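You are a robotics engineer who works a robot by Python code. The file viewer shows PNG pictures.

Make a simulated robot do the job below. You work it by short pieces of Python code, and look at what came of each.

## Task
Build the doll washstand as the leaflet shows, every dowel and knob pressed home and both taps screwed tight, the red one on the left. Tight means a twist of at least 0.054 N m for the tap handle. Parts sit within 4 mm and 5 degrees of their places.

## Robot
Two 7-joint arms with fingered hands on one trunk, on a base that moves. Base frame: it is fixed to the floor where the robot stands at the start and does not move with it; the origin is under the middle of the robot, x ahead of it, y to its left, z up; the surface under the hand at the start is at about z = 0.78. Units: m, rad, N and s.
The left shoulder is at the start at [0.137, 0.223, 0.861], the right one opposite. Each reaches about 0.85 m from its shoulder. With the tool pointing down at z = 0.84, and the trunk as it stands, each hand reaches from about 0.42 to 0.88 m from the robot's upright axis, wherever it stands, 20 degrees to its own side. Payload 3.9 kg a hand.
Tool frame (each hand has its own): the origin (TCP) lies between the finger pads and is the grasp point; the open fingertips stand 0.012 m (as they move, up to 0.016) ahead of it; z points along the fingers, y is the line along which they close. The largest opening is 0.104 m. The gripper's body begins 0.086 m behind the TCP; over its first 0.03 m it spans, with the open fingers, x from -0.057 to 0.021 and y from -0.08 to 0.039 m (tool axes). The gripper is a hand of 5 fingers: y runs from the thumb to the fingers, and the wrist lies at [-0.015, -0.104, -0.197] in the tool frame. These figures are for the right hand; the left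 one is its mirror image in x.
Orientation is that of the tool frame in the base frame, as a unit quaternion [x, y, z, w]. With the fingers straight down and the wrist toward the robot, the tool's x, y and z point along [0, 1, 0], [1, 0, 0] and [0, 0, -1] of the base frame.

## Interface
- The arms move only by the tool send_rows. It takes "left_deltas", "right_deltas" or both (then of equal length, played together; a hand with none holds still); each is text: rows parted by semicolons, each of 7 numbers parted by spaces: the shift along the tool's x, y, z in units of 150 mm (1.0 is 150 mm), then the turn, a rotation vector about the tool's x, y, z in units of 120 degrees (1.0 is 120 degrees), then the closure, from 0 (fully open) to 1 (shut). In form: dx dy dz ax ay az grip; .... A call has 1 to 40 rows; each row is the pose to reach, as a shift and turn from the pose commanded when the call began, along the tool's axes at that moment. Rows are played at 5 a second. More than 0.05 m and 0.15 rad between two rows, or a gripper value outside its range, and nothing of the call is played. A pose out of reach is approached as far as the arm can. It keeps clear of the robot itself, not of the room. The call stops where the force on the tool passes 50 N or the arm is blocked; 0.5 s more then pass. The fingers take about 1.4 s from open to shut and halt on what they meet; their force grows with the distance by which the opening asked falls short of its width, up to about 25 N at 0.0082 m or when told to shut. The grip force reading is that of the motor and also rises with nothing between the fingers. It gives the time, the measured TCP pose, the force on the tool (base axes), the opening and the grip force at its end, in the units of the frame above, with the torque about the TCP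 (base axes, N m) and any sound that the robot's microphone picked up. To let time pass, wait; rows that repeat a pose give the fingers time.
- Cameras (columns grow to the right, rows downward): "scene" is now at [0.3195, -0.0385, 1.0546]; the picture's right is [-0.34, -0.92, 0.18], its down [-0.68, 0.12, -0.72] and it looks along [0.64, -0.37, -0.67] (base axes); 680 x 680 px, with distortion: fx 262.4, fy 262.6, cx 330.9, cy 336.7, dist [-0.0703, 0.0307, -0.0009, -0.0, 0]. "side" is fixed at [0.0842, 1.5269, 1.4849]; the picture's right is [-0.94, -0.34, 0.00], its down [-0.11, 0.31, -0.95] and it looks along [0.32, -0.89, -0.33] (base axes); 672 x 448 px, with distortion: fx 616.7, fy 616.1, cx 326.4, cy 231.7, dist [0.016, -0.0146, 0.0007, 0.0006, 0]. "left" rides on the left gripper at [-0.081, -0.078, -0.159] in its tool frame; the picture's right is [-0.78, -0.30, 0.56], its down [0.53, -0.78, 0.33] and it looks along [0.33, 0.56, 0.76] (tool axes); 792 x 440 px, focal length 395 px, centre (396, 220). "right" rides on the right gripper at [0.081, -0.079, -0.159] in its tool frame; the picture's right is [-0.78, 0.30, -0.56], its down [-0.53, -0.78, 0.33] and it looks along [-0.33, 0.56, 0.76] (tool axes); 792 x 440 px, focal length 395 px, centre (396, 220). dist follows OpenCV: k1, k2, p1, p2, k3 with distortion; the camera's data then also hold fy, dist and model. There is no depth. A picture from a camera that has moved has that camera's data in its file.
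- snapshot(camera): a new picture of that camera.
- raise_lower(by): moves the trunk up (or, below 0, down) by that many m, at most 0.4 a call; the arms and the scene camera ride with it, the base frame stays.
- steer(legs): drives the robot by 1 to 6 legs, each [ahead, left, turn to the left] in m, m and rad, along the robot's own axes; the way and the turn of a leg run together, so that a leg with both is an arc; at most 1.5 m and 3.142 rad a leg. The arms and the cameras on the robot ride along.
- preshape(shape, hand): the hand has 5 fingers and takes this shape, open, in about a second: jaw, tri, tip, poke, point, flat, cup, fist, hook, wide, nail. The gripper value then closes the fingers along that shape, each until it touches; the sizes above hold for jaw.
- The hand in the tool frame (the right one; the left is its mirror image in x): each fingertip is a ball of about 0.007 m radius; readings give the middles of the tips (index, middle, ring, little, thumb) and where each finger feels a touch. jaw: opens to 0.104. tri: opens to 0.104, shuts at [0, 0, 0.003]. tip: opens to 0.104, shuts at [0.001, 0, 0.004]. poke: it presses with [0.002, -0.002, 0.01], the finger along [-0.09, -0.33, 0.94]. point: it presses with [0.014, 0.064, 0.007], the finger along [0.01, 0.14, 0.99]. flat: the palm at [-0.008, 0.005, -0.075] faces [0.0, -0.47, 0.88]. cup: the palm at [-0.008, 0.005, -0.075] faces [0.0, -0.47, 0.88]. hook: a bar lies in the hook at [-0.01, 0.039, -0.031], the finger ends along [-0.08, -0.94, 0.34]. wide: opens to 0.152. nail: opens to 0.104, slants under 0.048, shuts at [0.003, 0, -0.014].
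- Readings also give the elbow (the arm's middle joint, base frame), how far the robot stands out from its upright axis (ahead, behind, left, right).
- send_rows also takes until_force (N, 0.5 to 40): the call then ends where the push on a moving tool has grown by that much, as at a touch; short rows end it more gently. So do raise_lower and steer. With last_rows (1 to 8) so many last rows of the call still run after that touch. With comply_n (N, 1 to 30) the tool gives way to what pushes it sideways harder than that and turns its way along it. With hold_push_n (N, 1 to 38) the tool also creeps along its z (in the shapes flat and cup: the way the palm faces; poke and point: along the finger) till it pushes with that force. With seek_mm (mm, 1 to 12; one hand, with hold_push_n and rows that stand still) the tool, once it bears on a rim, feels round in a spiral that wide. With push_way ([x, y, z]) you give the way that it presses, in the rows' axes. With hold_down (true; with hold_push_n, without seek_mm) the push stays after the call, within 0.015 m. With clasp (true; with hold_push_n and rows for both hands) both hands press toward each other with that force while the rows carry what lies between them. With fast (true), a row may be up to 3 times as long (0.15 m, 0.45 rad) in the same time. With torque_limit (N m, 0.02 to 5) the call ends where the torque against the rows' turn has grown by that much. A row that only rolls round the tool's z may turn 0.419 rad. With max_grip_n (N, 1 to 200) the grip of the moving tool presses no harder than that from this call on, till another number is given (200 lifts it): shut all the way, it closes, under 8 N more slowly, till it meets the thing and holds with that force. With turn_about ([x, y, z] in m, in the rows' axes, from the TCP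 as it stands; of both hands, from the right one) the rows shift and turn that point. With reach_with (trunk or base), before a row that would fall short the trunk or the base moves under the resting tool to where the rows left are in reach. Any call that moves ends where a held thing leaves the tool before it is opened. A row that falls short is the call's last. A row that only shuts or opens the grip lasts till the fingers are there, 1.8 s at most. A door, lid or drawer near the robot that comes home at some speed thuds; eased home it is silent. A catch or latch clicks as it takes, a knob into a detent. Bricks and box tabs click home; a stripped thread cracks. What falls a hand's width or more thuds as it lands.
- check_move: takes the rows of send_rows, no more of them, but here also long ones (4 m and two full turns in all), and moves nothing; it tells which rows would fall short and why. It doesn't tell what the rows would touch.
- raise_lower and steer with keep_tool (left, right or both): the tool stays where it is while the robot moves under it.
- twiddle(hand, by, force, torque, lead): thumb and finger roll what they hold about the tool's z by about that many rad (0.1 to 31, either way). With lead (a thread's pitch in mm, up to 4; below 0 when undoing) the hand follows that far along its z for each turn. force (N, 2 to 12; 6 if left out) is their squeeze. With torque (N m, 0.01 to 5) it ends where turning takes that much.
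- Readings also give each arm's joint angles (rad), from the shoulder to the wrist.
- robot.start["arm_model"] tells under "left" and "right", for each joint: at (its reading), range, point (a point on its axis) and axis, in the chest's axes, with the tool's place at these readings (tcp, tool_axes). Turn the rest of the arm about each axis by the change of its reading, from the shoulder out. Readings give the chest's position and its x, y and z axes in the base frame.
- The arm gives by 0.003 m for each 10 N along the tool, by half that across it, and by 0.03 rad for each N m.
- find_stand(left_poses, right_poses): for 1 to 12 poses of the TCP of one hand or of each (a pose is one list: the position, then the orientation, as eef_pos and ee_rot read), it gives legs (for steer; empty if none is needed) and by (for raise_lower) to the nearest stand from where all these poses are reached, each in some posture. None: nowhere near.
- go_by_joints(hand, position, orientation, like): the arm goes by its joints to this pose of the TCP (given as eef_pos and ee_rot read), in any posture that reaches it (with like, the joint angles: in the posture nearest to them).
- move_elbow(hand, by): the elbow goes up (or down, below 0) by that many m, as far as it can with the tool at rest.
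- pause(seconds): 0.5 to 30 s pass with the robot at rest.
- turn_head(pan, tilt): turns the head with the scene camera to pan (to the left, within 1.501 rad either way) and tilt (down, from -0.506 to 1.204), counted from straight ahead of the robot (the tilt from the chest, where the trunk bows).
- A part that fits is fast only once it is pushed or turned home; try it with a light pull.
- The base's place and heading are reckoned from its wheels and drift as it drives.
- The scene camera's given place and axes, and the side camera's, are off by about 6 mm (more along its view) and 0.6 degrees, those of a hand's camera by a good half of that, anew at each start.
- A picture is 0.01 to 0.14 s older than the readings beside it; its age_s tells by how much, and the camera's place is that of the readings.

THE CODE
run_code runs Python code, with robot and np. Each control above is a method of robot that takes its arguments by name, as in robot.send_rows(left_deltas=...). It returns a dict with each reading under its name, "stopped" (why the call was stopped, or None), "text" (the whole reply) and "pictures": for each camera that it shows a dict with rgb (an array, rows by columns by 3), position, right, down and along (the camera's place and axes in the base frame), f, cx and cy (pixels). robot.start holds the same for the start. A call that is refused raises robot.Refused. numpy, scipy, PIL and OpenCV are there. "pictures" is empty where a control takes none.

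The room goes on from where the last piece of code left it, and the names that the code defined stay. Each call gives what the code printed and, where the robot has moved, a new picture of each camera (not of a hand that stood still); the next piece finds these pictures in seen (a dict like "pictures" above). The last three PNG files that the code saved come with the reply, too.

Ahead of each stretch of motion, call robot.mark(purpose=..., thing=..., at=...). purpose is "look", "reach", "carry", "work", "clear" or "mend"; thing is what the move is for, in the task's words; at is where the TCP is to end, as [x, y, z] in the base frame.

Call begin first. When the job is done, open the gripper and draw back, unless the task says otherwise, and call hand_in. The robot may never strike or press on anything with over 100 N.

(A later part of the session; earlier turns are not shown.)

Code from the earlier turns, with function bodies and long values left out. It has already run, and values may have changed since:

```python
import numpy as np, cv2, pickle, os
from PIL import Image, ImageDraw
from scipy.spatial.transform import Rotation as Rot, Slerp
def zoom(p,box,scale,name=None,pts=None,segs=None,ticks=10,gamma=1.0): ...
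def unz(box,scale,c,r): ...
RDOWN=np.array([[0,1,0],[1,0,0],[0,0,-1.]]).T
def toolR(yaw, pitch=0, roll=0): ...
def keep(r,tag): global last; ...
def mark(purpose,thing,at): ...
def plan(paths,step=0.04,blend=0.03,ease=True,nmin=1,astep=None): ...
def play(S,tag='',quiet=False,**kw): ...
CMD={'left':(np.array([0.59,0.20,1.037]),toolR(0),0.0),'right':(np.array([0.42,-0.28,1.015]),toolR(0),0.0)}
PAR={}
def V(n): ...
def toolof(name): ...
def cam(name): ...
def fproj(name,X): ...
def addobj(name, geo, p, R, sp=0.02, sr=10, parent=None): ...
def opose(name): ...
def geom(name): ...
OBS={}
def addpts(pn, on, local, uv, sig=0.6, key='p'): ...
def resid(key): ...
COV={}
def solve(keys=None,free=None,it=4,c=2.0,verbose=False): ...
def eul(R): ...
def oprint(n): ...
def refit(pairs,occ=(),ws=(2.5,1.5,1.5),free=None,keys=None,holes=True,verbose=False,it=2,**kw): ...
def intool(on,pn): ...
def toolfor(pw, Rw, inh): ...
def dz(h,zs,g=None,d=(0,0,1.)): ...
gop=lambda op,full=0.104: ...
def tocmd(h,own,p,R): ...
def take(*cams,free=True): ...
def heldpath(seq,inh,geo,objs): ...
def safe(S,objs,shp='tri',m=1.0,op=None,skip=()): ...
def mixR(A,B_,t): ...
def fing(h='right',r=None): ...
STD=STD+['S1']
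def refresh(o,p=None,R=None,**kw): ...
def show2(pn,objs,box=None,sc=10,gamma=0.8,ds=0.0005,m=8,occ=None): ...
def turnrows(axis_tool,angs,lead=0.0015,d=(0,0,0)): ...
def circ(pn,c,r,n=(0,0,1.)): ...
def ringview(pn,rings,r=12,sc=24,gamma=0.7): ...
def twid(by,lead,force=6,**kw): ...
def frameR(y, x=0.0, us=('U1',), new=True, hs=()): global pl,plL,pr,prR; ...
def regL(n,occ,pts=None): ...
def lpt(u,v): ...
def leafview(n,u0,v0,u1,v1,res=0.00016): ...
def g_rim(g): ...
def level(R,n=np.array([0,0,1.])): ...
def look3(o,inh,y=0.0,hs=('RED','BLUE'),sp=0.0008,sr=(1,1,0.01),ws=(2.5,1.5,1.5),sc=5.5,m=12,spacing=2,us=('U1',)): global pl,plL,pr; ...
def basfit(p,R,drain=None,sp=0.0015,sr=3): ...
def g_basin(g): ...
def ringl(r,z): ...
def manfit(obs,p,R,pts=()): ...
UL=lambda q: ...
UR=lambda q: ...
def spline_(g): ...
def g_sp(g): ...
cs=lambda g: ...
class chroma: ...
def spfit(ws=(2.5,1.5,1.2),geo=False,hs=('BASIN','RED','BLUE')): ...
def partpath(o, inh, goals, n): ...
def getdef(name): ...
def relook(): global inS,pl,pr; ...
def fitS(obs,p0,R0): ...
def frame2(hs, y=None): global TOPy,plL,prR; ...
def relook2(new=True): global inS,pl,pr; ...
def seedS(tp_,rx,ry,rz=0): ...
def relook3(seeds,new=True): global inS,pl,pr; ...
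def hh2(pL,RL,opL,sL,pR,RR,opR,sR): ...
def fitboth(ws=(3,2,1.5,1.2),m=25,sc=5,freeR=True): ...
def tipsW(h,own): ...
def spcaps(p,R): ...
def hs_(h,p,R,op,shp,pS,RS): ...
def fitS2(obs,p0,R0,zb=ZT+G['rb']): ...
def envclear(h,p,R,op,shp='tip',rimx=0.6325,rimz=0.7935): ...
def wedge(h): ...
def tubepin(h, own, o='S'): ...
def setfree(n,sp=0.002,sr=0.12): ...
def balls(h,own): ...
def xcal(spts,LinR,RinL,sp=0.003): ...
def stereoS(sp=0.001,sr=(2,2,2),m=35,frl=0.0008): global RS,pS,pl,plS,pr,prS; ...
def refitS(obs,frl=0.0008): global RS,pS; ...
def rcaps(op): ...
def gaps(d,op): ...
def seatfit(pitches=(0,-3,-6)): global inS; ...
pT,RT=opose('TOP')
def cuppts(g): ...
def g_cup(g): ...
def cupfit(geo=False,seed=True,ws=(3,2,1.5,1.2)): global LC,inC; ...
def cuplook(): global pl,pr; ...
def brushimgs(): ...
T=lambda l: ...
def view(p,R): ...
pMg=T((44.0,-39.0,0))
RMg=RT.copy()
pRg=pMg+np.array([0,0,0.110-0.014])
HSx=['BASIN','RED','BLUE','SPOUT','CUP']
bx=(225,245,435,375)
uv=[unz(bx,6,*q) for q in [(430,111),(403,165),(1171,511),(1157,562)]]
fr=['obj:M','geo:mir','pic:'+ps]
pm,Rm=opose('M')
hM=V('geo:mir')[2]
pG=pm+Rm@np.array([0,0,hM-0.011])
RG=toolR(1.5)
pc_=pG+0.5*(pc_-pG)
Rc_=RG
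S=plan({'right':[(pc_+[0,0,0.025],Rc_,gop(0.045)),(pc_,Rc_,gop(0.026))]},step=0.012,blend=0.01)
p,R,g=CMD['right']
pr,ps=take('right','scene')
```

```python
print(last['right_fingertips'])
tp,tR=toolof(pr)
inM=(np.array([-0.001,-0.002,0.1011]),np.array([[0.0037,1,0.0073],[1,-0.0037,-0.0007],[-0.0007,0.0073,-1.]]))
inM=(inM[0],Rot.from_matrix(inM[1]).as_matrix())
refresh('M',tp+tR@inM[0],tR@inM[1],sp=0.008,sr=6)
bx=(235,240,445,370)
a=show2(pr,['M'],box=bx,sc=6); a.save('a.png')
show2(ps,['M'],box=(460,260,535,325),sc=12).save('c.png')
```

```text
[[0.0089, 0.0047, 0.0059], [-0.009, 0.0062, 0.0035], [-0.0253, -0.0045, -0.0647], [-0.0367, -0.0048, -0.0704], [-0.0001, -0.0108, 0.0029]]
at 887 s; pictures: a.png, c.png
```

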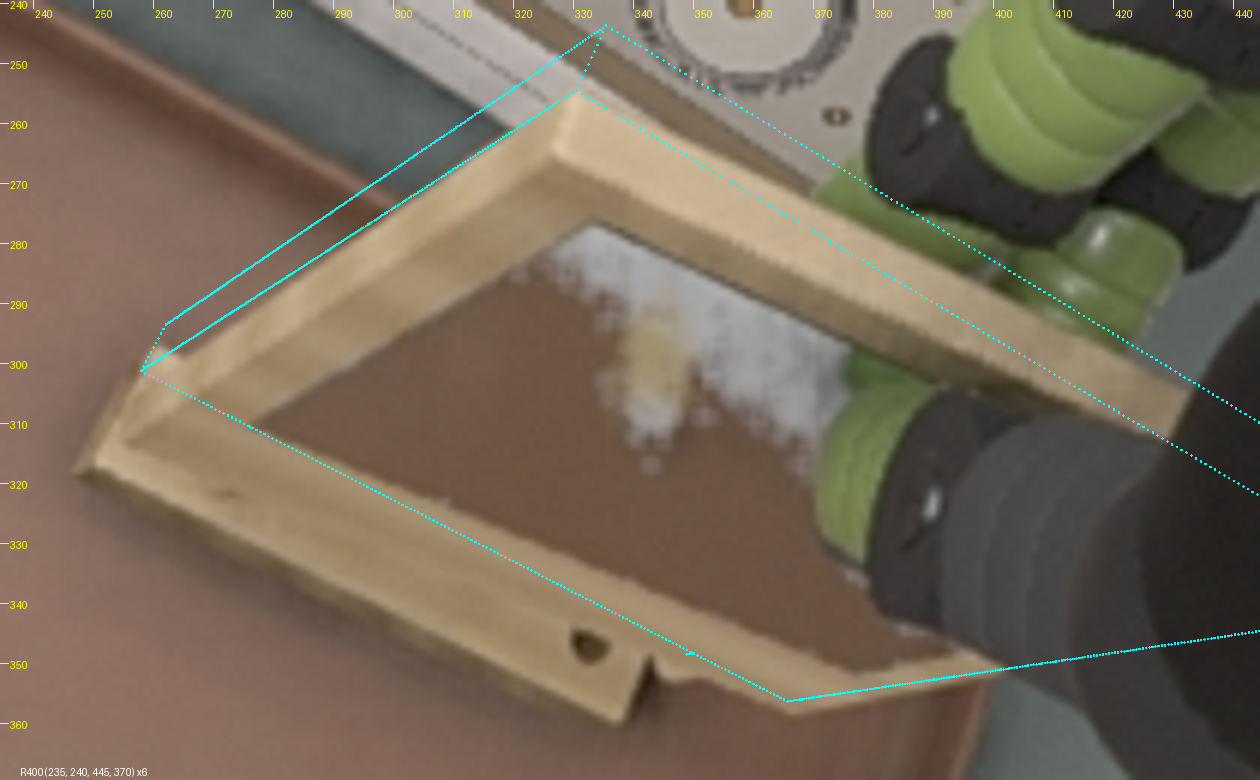

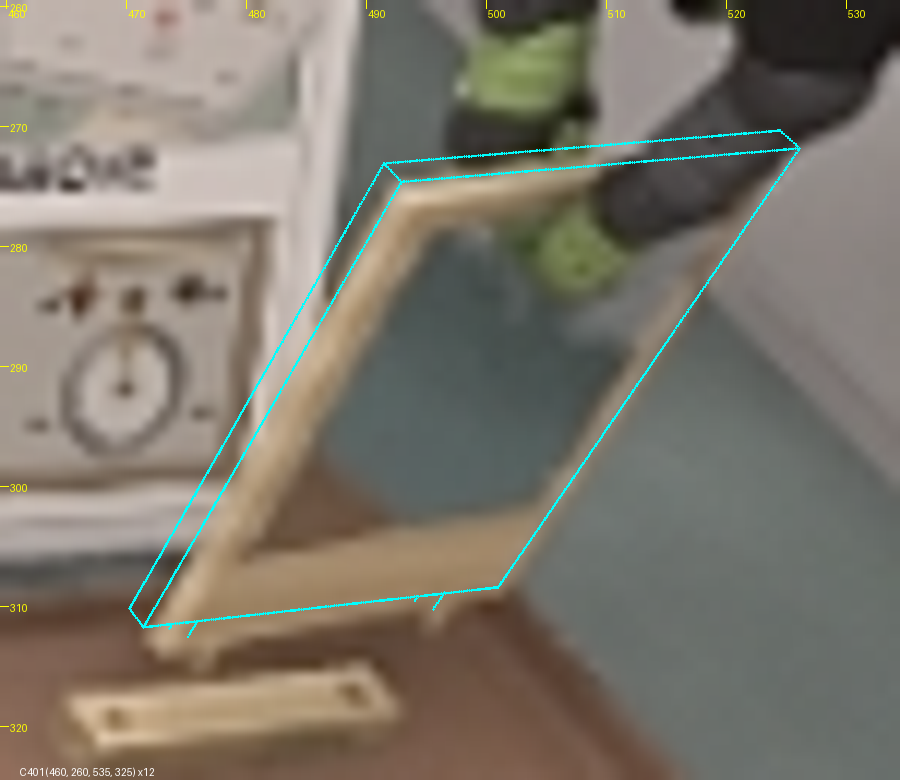

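```python
PAR['pic:'+ps]['v'][:]=V('pic:C398'); PAR['pic:'+ps]['m'][:]=V('pic:C398')
uv=[unz(bx,6,*q) for q in [(578,90),(552,148),(792,713),(121,443)]]
addpts(pr,'M',lambda g:[(g['t']/2,g['w']/2,g['h']),(-g['t']/2,g['w']/2,g['h']),(-g['t']/2,-g['w']/2,0),(-g['t']/2,g['w']/2,0)],uv,1.0)
solve([(pr,'M','p')],free=['obj:M'],verbose=True); oprint('M')
refit([(pr,'M'),(ps,'M')],ws=(2.5,2,1.5,1.2),free=['obj:M'],verbose=True)
oprint('M'); inM=intool('M',pr); print(inM[0]*1000,np.round(eul(toolof(pr)[1]@inM[1]),2))
show2(pr,['M'],box=bx,sc=6).save('a.png')
show2(ps,['M'],box=(460,260,535,325),sc=12).save('c.png')
```

```text
('R400', 'M', 'p') 8 med 0.10 px, >1px: 0
M [ 585.6 -487.4  826.3] rpy [-0.67  1.46  5.82] sd [0.89 0.99 2.88] [0.27 0.49 0.62]
('R400', 'M', 'p') 8 med 0.37 px, >1px: 1
('R400', 'M', 'e') 110 med 0.23 px, >1px: 1
('C401', 'M', 'e') 34 med 0.25 px, >1px: 0
M [ 584.8 -486.7  828.9] rpy [-0.65  1.21  6.05] sd [0.22 0.22 0.69] [0.1  0.1  0.13]
[ -2.1518  -6.4783 100.8664] [-0.65  1.21  6.05]
at 887 s; pictures: a.png, c.png
```

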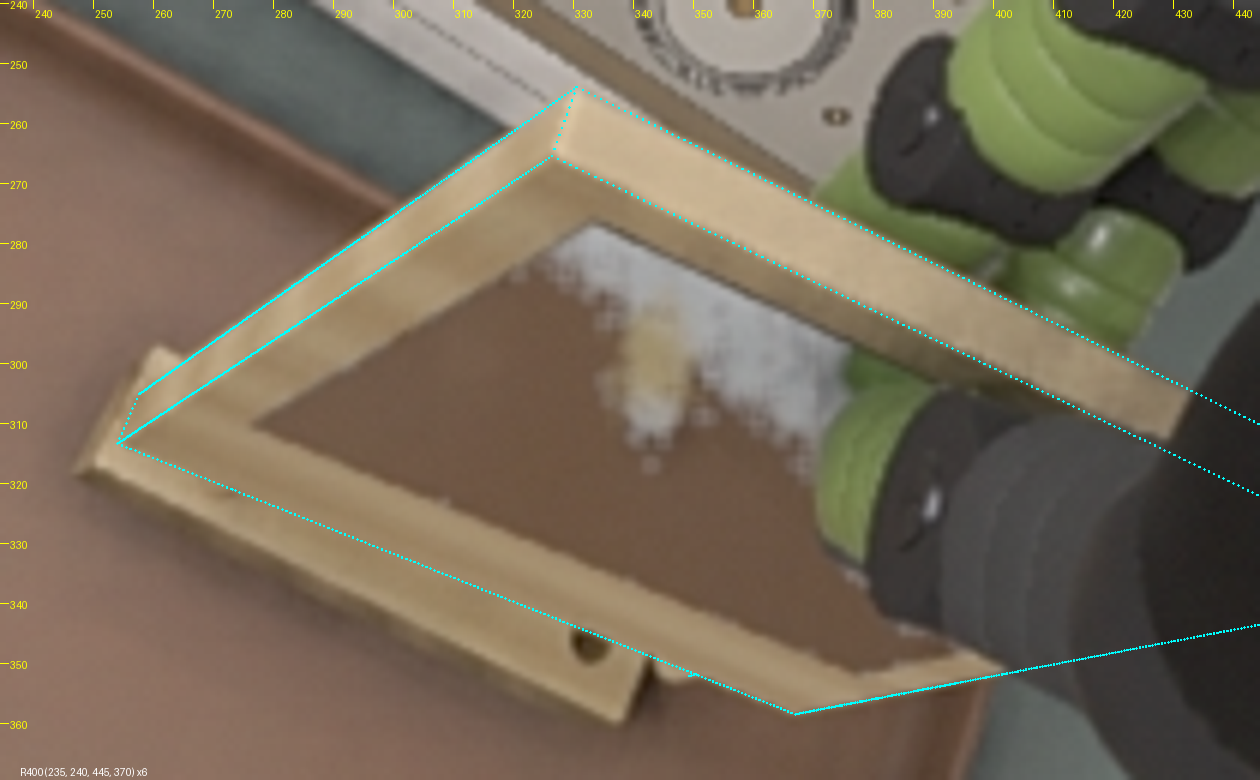

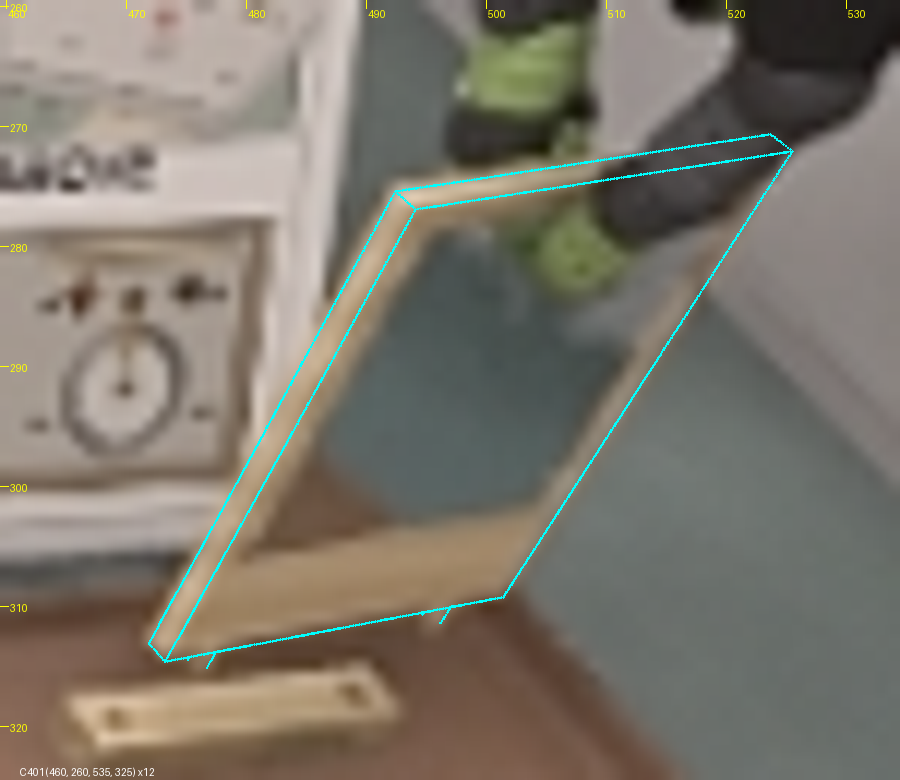

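```python
p,R,g=CMD['right']
mark('carry','mirror',pRg)
r=play({'right':[(p+[0,0.002*i,z],R,1.0) for i,z in enumerate((0.004,0.010,0.017,0.025))]},'mirlift2',max_grip_n=20)
print(last['right_fingertips'])
pr,ps=take('right','scene')
def mirfit(pics,sp=0.003,sr=3,ws=(4,2.5,1.5,1.2),occ=(),free=('obj:M',),seed=True):
    global inM
    if seed:
        tp,tR=toolof(pr); refresh('M',tp+tR@inM[0],tR@inM[1],sp=sp,sr=sr)
    refit([(n,'M') for n in pics],occ=occ,ws=ws,free=list(free),verbose=True)
    oprint('M'); inM=intool('M',pr); print('in tool',inM[0]*1000,np.round(np.degrees(Rot.from_matrix(RDOWN@inM[1]).as_rotvec()),2))
PAR['pic:'+ps]['v'][:]=V('pic:C398'); PAR['pic:'+ps]['m'][:]=V('pic:C398')
print(np.round(np.degrees(Rot.from_matrix(RDOWN@inM[1]).as_rotvec()),2))
mirfit([pr,ps])
show2(pr,['M'],box=bx,sc=6).save('a.png')
```

```text
t=888.7 stopped=None
  right [ 0.5906 -0.479   0.9552] yaw 1.31 z [ 0.0033  0.005  -1.    ] F [-0.8 -0.6 -0.4] M [ 0.01 -0.03  0.  ] open 0.0 gf 19.7 
     q [1.161, 1.0, -0.339, 1.405, 1.051, -1.559, 0.023] elb [ 0.232 -0.489  0.983]
  | right_touch: [[0.0115, -0.002, 0.0031], [-0.0064, 0.0026, 0.0043], -, -, [0.0016, -0.0066, 0.003]]
  | right joints allow a turn about the tool's z of: [2.443, -1.222]
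  meas-cmd right [-1.4  0.2  0.6] [ 0.29 -0.19 -0.19]
[[0.0117, 0.0029, 0.0042], [-0.0057, 0.007, 0.0035], [-0.0253, -0.0045, -0.0647], [-0.0367, -0.0054, -0.0707], [0.0003, -0.0101, 0.0024]]
[-0.91  1.3   4.7 ]
('R402', 'M', 'e') 60 med 0.28 px, >1px: 6
('C403', 'M', 'e') 24 med 0.30 px, >1px: 2
M [ 584.6 -478.6  856. ] rpy [0.61 0.98 5.73] sd [0.29 0.29 0.97] [0.17 0.15 0.25]
in tool [ 0.354  -7.0337 99.3487] [0.42 1.16 4.39]
at 889 s; pictures: scene, right, side, a.png
```

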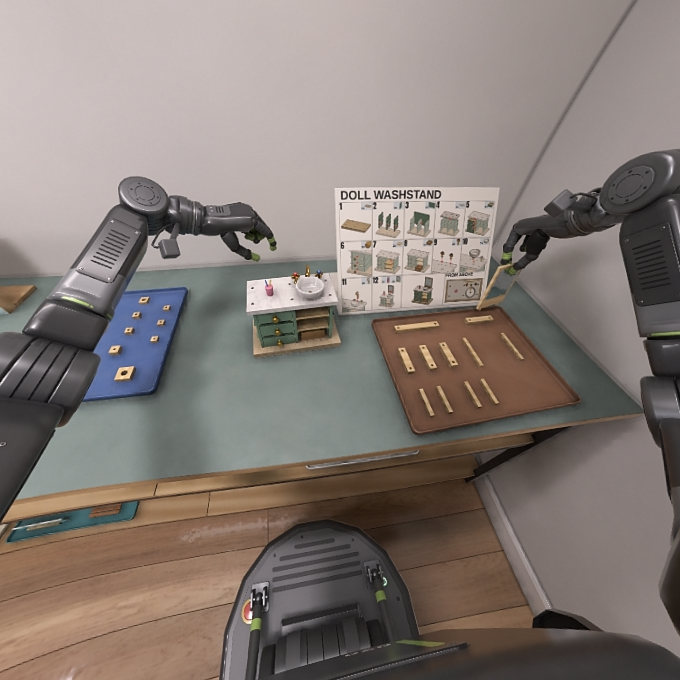

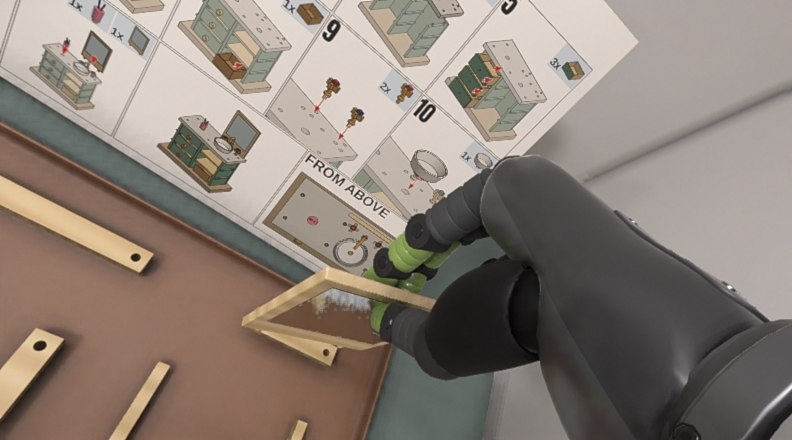

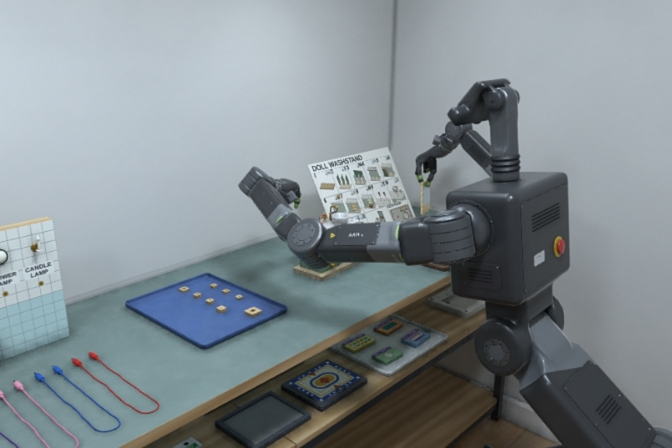

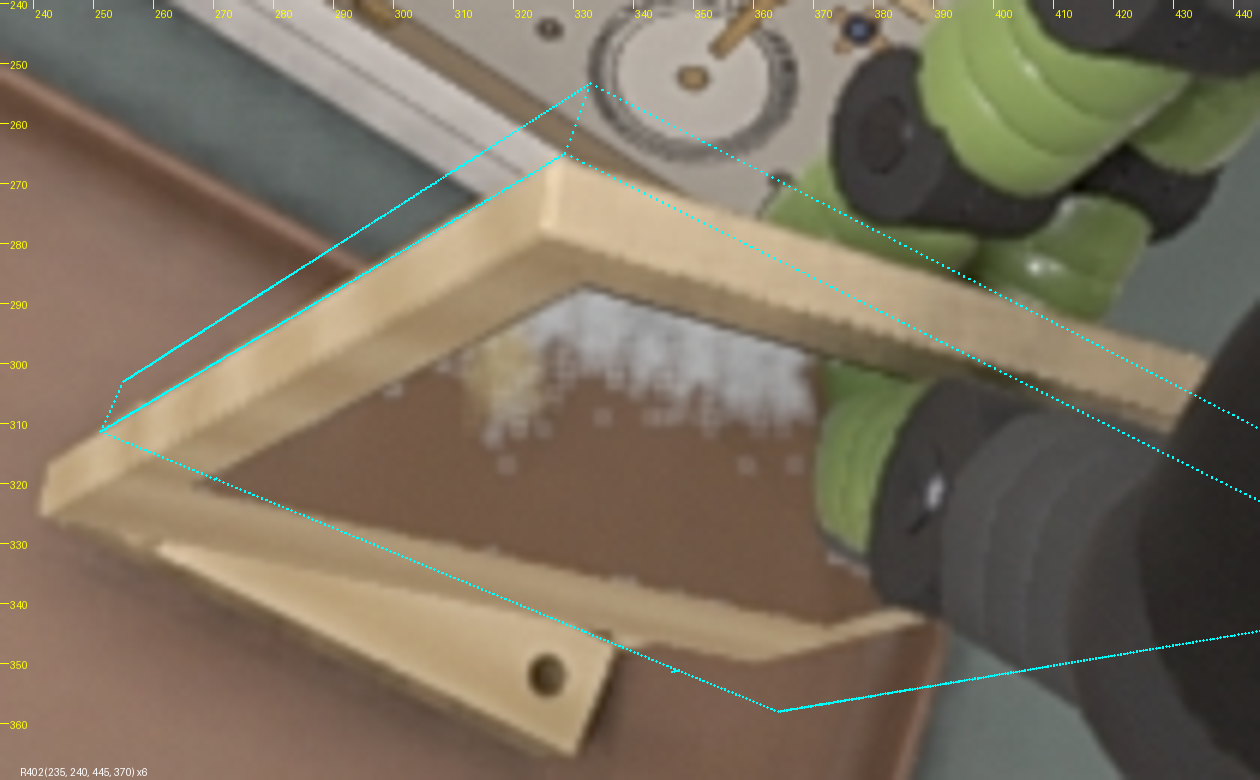

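```python
corn=lambda g:[(g['t']/2,g['w']/2,g['h']),(-g['t']/2,g['w']/2,g['h']),(-g['t']/2,-g['w']/2,0),(-g['t']/2,g['w']/2,0),(g['t']/2,g['w']/2,0)]
refresh('M',sp=0.01,sr=10)
uv=[unz(bx,6,*q) for q in [(556,153),(541,229),(758,660),(38,516),(50,463)]]
addpts(pr,'M',corn,uv,1.0)
solve([(pr,'M','p')],free=['obj:M'],verbose=True); oprint('M')
mirfit([pr,ps],seed=False,ws=(2.5,2,1.5,1.2))
show2(pr,['M'],box=bx,sc=6).save('a.png')
show2(ps,['M'],box=(460,250,535,325),sc=10).save('c.png')
print(fing('right'))
```

```text
('R402', 'M', 'p') 10 med 0.16 px, >1px: 0
M [ 581.4 -475.1  856.3] rpy [ 2.39  2.75 16.15] sd [0.71 0.68 2.45] [0.23 0.36 0.54]
('R402', 'M', 'p') 10 med 0.33 px, >1px: 1
('R402', 'M', 'e') 124 med 0.17 px, >1px: 1
('C403', 'M', 'e') 39 med 0.19 px, >1px: 1
M [ 581.7 -475.6  855. ] rpy [ 2.38  2.61 15.91] sd [0.19 0.19 0.72] [0.1  0.09 0.1 ]
in tool [  3.4439  -9.9382 100.3414] [ 1.9   3.06 14.51]
   i [ 593.2 -467.2  951.1] tool [11.7  2.9  4.2] touch-mid W [-4.9 -0.3  1.1]
   m [ 597.7 -484.5  951.7] tool [-5.7  7.   3.5] touch-mid W [-4.4 -0.8 -0.8]
   t [ 580.5 -478.9  952.8] tool [  0.3 -10.1   2.4] touch-mid W [ 3.5  1.4 -0.6]
None
at 889 s; pictures: a.png, c.png
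```

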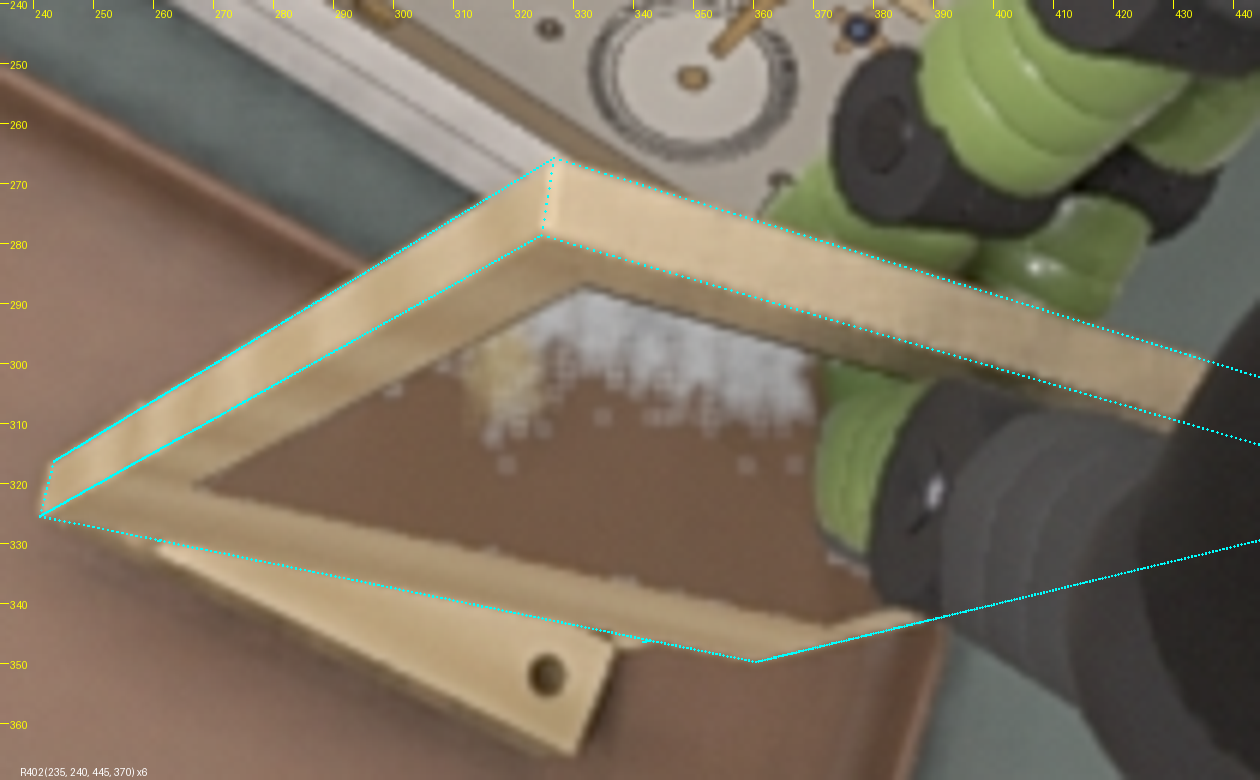

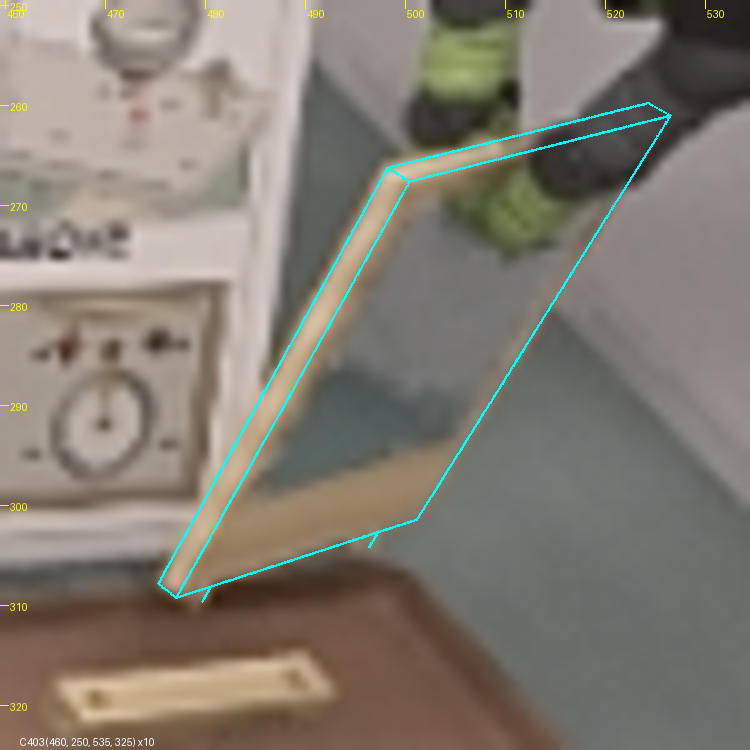

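```python
pM,RM=opose('M')
goals=[(np.array([0.595,-0.40,0.905]),mixR(RM,RMg,0.3)),(np.array([0.655,-0.20,0.958]),mixR(RM,RMg,0.9)),(pMg+RT@np.array([0.007,-0.04,0.044]),RMg),(pMg+RT@np.array([0.004,0,0.036]),RMg)]
wp=[(*toolfor(p_,R_,inM),1.0) for p_,R_ in goals]
S=plan({'right':wp},step=0.03,blend=0.03)
print(heldpath(S['right'],inM,'mir',STD+HSx))
print(safe(S,STD+HSx,'tri'))
print(min(envclear('right',p_,R_,0.004,'tri')[0] for p_,R_,_ in S['right']))
print(min(hh2(CMD['left'][0],CMD['left'][1],0.028,'tip',p_,R_,0.004,'tri') for p_,R_,_ in S['right'][-6:]))
print(wp[-1][0],eul(wp[-1][1]))
```

```text
[(15.9, 'RED', 17), (17.2, 'RED', 16), (20.1, 'SPOUT', 15), (21.0, 'SPOUT', 14)]
right clear [(80.7, 'SPOUT', 'thumb', 52), (81.3, 'SPOUT', 'thumb', 51), (82.0, 'SPOUT', 'thumb', 50)]
right 18 rows; sim err 0.0001 margin 0.13 elbow zmin 0.98 q end [ 1.69  0.04 -0.83  1.16  0.5  -1.86  0.84] elb [ 0.4  -0.22  1.06]
every row is in reach
True
(104.5, 'leaf', 'i2')
(68.6, 'i3', 'i1')
[ 0.6653 -0.0393  1.0507] [176.77   1.67  78.39]
at 889 s; pictures: scene, side
```

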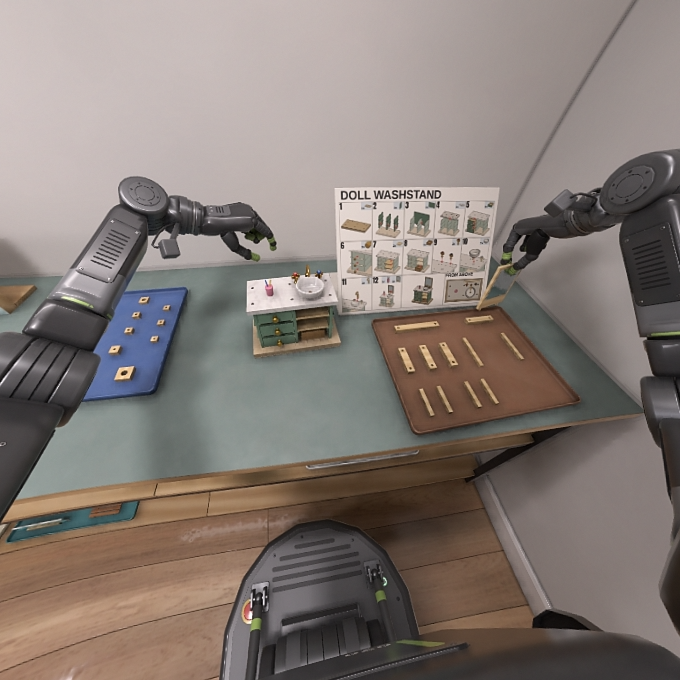

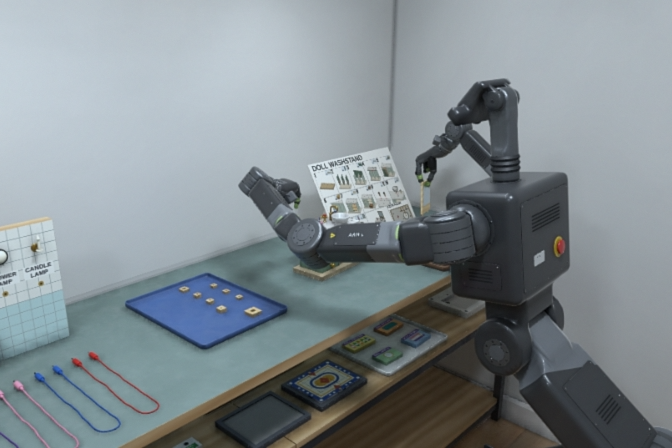

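```python
mark('carry','mirror',wp[-1][0])
r=play(S,'mircarry')
print(last['right_fingertips'])
pl,pr,ps=take('left','right','scene')
tp,tR=toolof(pr); refresh('M',tp+tR@inM[0],tR@inM[1],sp=0.003,sr=3)
a=show2(pl,['M','TOP'],box=(340,0,792,440),sc=2.8); b=show2(pr,['M','TOP'],box=(140,150,560,440),sc=3)
a.save('a.png'); b.save('b.png')
```

```text
t=893.5 stopped=None
  right [ 0.663  -0.0402  1.0527] yaw -11.73 z [ 0.0488 -0.0413 -0.998 ] F [ 0.2 -0.2 -0.2] M [0.03 0.   0.02] open 0.0 gf 20.0 
     q [1.796, 0.133, -1.049, 1.19, 0.745, -1.789, 0.976] elb [ 0.394 -0.244  1.099]
  | right_touch: [[0.0104, -0.0009, 0.0033], [-0.0075, 0.0039, 0.0045], -, -, [0.0016, -0.0047, 0.0032]]
  | right joints allow a turn about the tool's z of: [0.873, -1.745]
  meas-cmd right [-2.3 -0.8  2. ] [-0.07  0.02 -0.21]
[[0.0106, 0.0027, 0.0043], [-0.0079, 0.0072, 0.0042], [-0.0253, -0.0045, -0.0647], [-0.0367, -0.0054, -0.0707], [0.0003, -0.0101, 0.0024]]
at 894 s; pictures: scene, right, side, a.png, b.png
```

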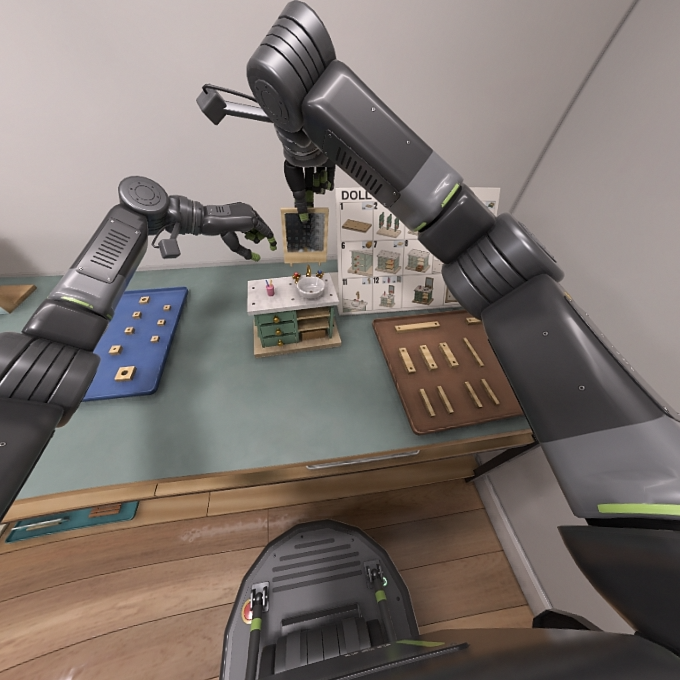

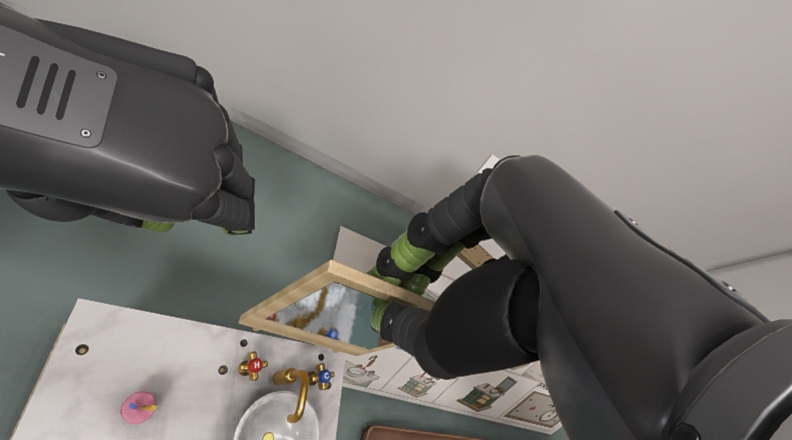

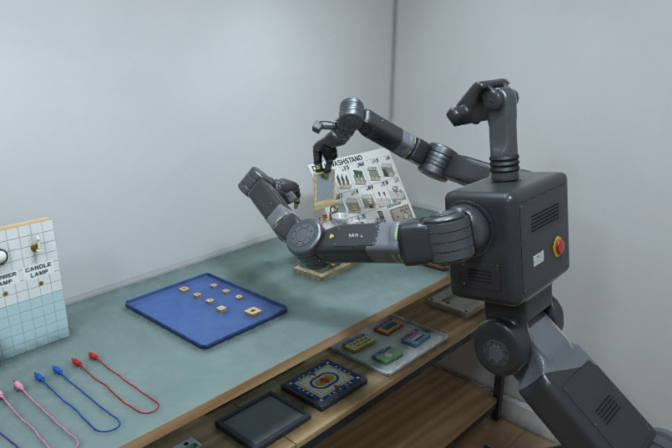

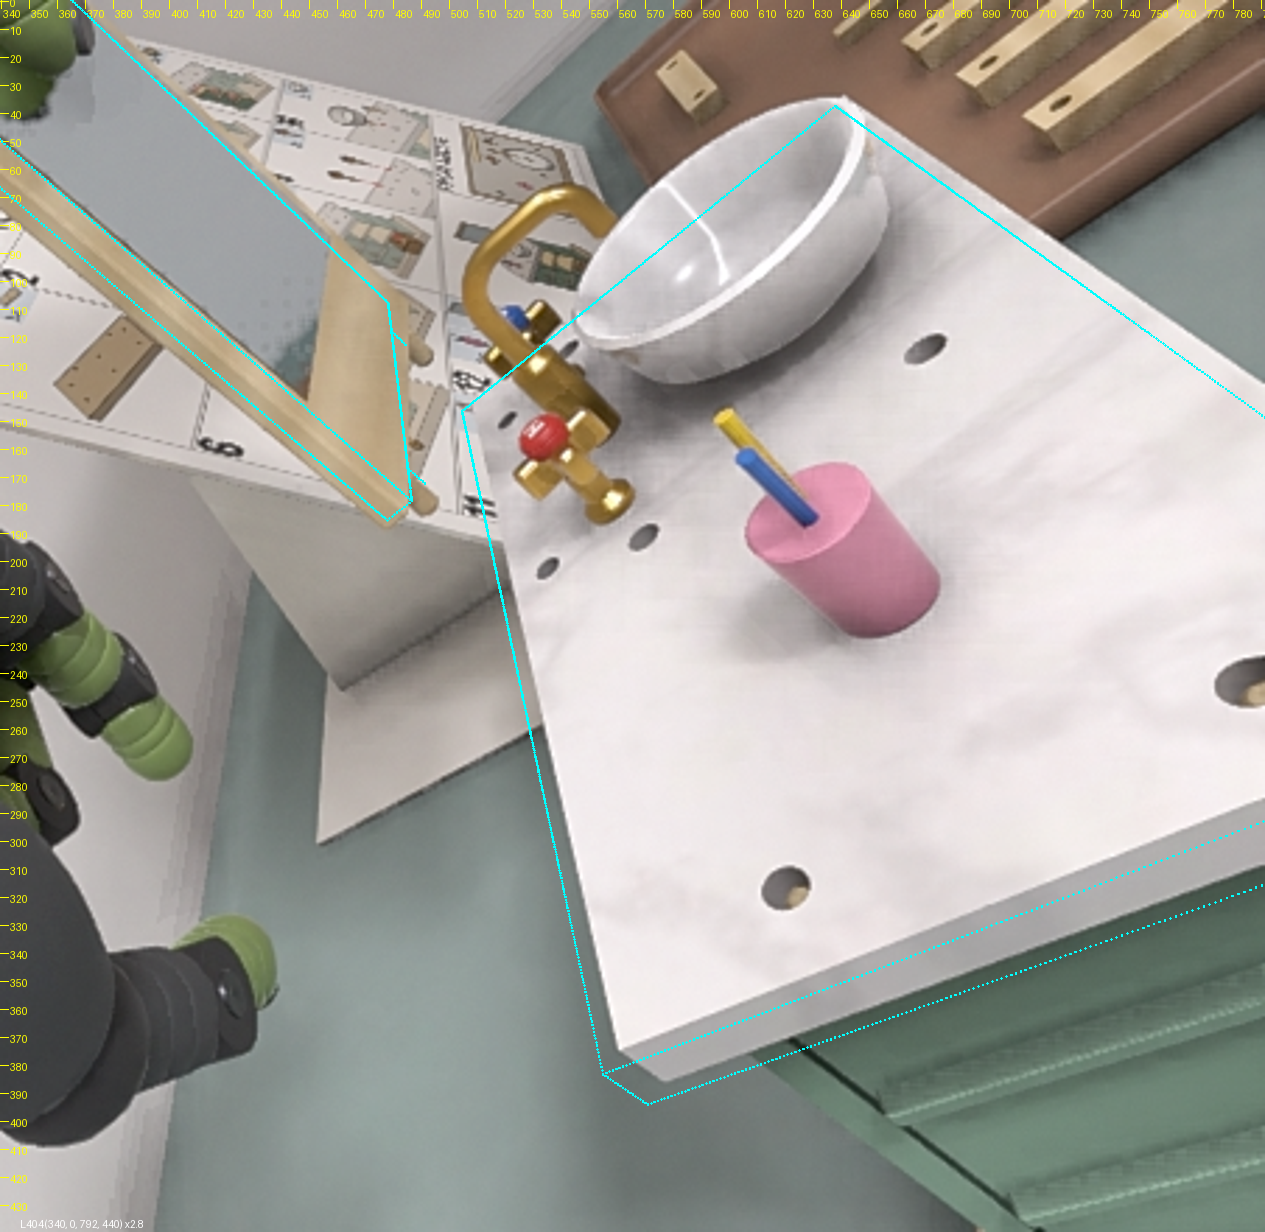

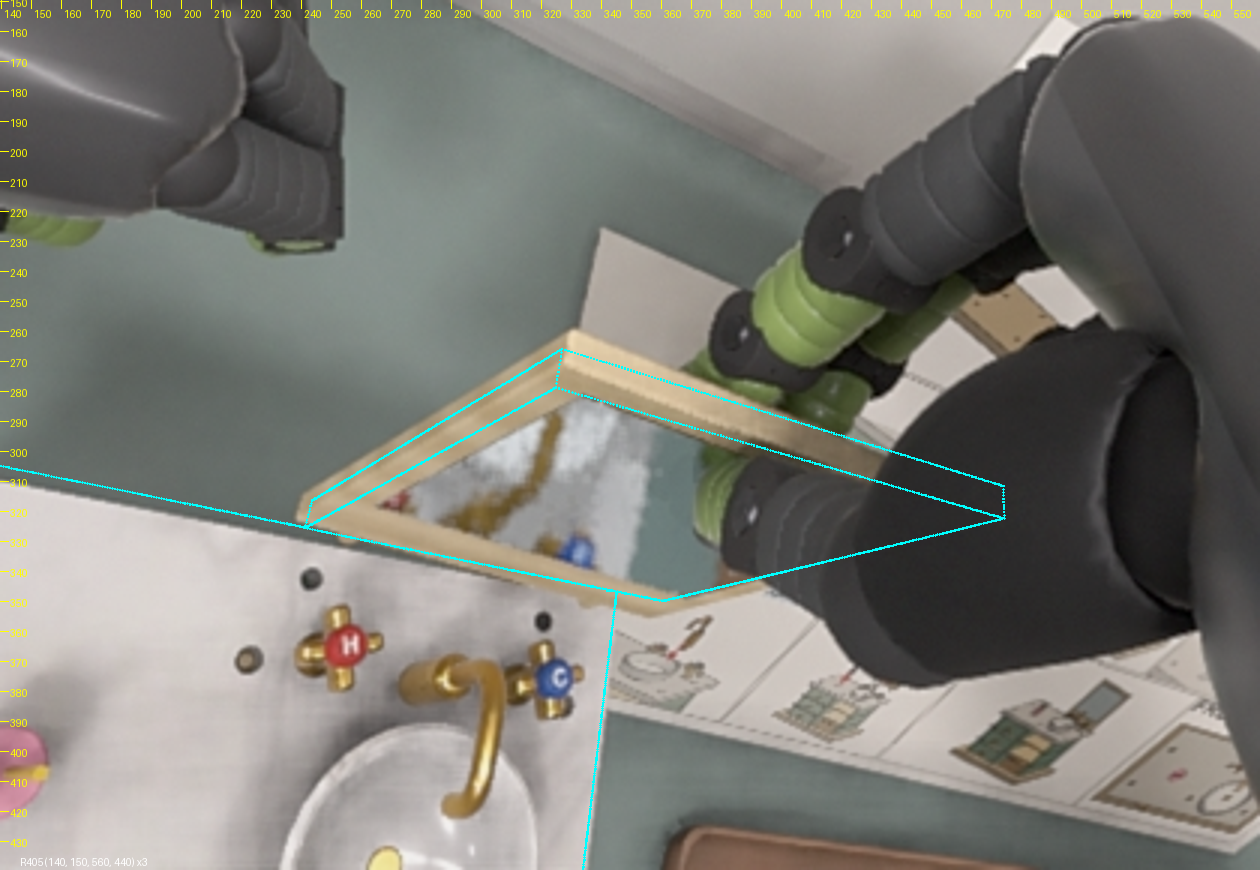

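```python
def regP(n,v0,ws=(5,3,2,1.5),objs=('TOP',),occ=None,sr=0.3):
    P_=PAR['pic:'+n]; P_['v'][:]=v0; P_['m'][:]=v0; P_['s'][:]=[0.003]*3+[np.radians(sr)]*3
    refit([(n,o) for o in objs],occ=occ if occ is not None else HSx+['M'],ws=ws,free=['pic:'+n])
    v=V('pic:'+n); print(n,np.round(v[:3]*1000,2),np.round(np.degrees(v[3:]),2),[(k[1],k[2],len(resid(k)),round(float(np.median(np.abs(resid(k)))),2)) for k in OBS if k[0]==n and k[1] in objs and len(resid(k))])
    return v.copy()
vL=regP(pl,np.array([0.0028,0.0006,0.0004,0,0,0]),ws=(8,5,3,2,1.5)); vR=regP(pr,np.array([0.001,0,0.001,0,0,0]),ws=(6,4,3,2,1.5))
a=show2(pl,['TOP'],box=(480,20,792,400),sc=2.6,occ=HSx); b=show2(pr,['TOP'],box=(20,280,400,440),sc=3.5,occ=HSx)
for im,n,b0,sc in((a,pl,(480,20),2.6),(b,pr,(20,280),3.5)):
    d=ImageDraw.Draw(im)
    for uv in fproj(n,np.array([h for h,r in geom('TOP')['holes']])@opose('TOP')[1].T+opose('TOP')[0]):
        x,y=(uv[0]-b0[0]+0.5)*sc,(uv[1]-b0[1]+0.5)*sc; d.ellipse((x-1.5,y-1.5,x+1.5,y+1.5),fill=(255,0,0))
a.save('a.png'); b.save('b.png')
print(np.round(np.array([list(h)+[r] for h,r in geom('TOP')['holes']])*1000,1))
```

```text
L404 [2.79 2.49 0.07] [-0.27  0.18 -0.08] [('TOP', 'e', 270, 0.41), ('TOP', 'h', 6, 1.46)]
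R405 [2.64 1.71 0.79] [-0.04 -0.09  0.05] [('TOP', 'e', 97, 0.15), ('TOP', 'h', 6, 0.76)]
[[-25.   78.    0.    2.8]
 [ 25.   78.    0.    2.8]
 [-25.    0.    0.    2.8]
 [ 25.    0.    0.    2.8]
 [-25.  -78.    0.    2.8]
 [ 25.  -78.    0.    2.8]
 [ -2.   42.    0.    5.5]
 [-13.2 -39.    0.    6. ]
 [ 28.  -14.1   0.    2.5]
 [ 24.8 -39.    0.    2.5]
 [ 28.  -64.    0.    2.5]
 [ 44.   -8.9   0.    2.5]
 [ 44.  -69.1   0.    2.5]]
at 894 s; pictures: a.png, b.png
```

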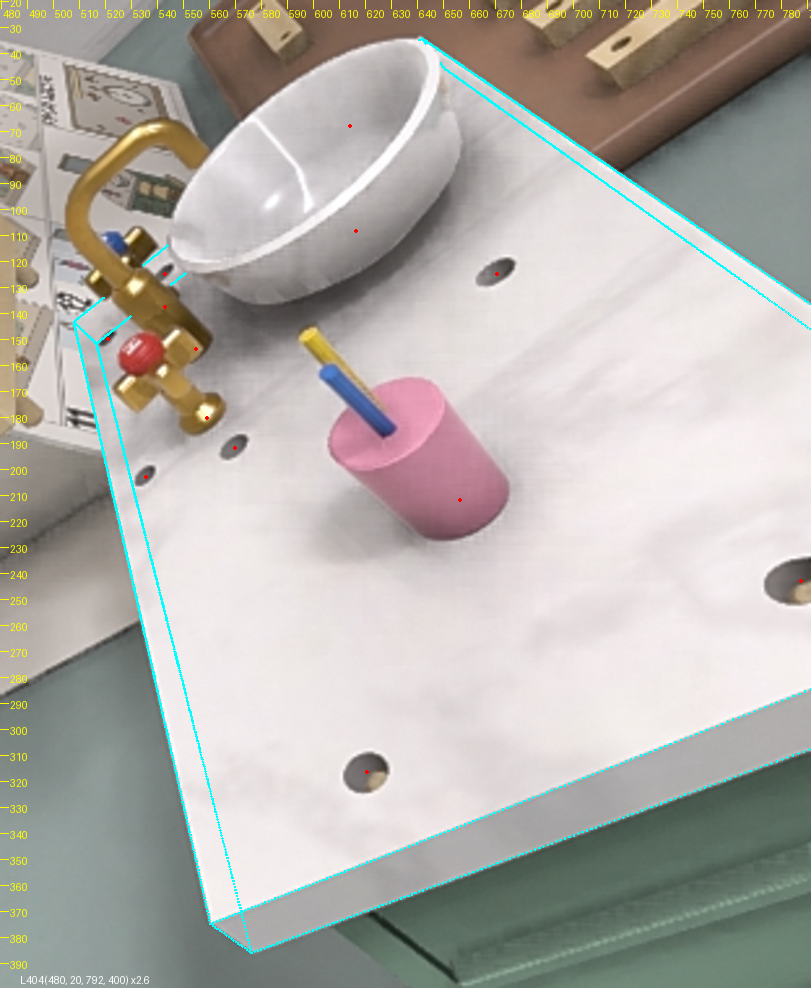

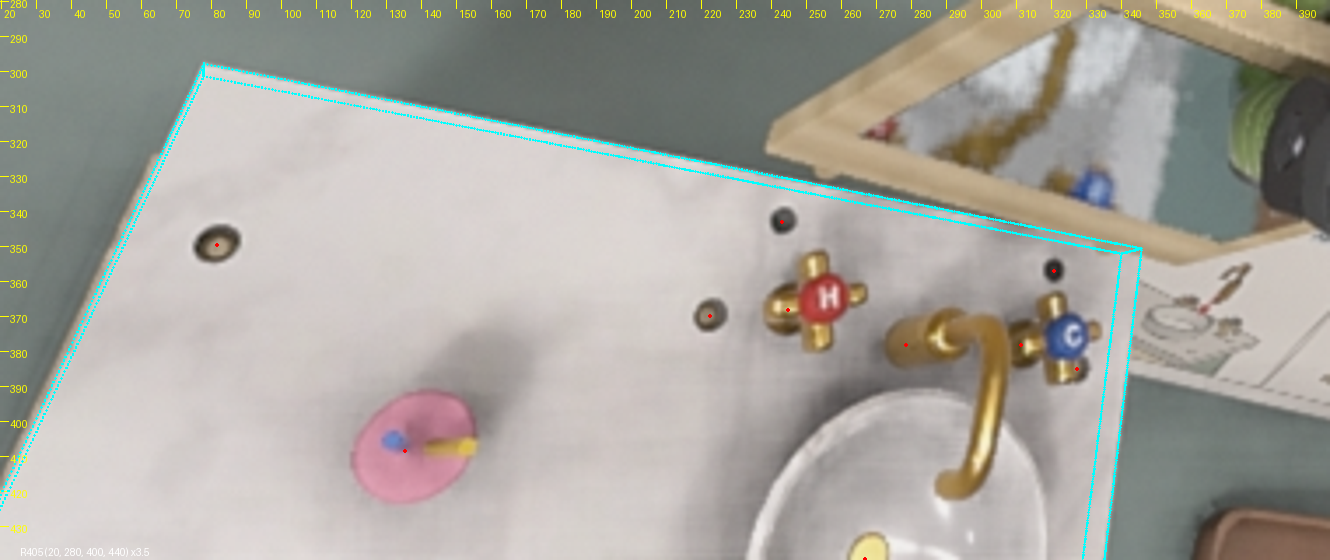

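```python
bl=(460,90,570,215); br=(228,250,368,368)
zoom(cam(pl),bl,9,gamma=0.9).save('a.png'); zoom(cam(pr),br,9,gamma=0.9).save('b.png')
zoom(cam(pl),(230,0,500,200),4.5,ticks=20).save('c.png')
```

```text
at 894 s; pictures: a.png, b.png, c.png
```

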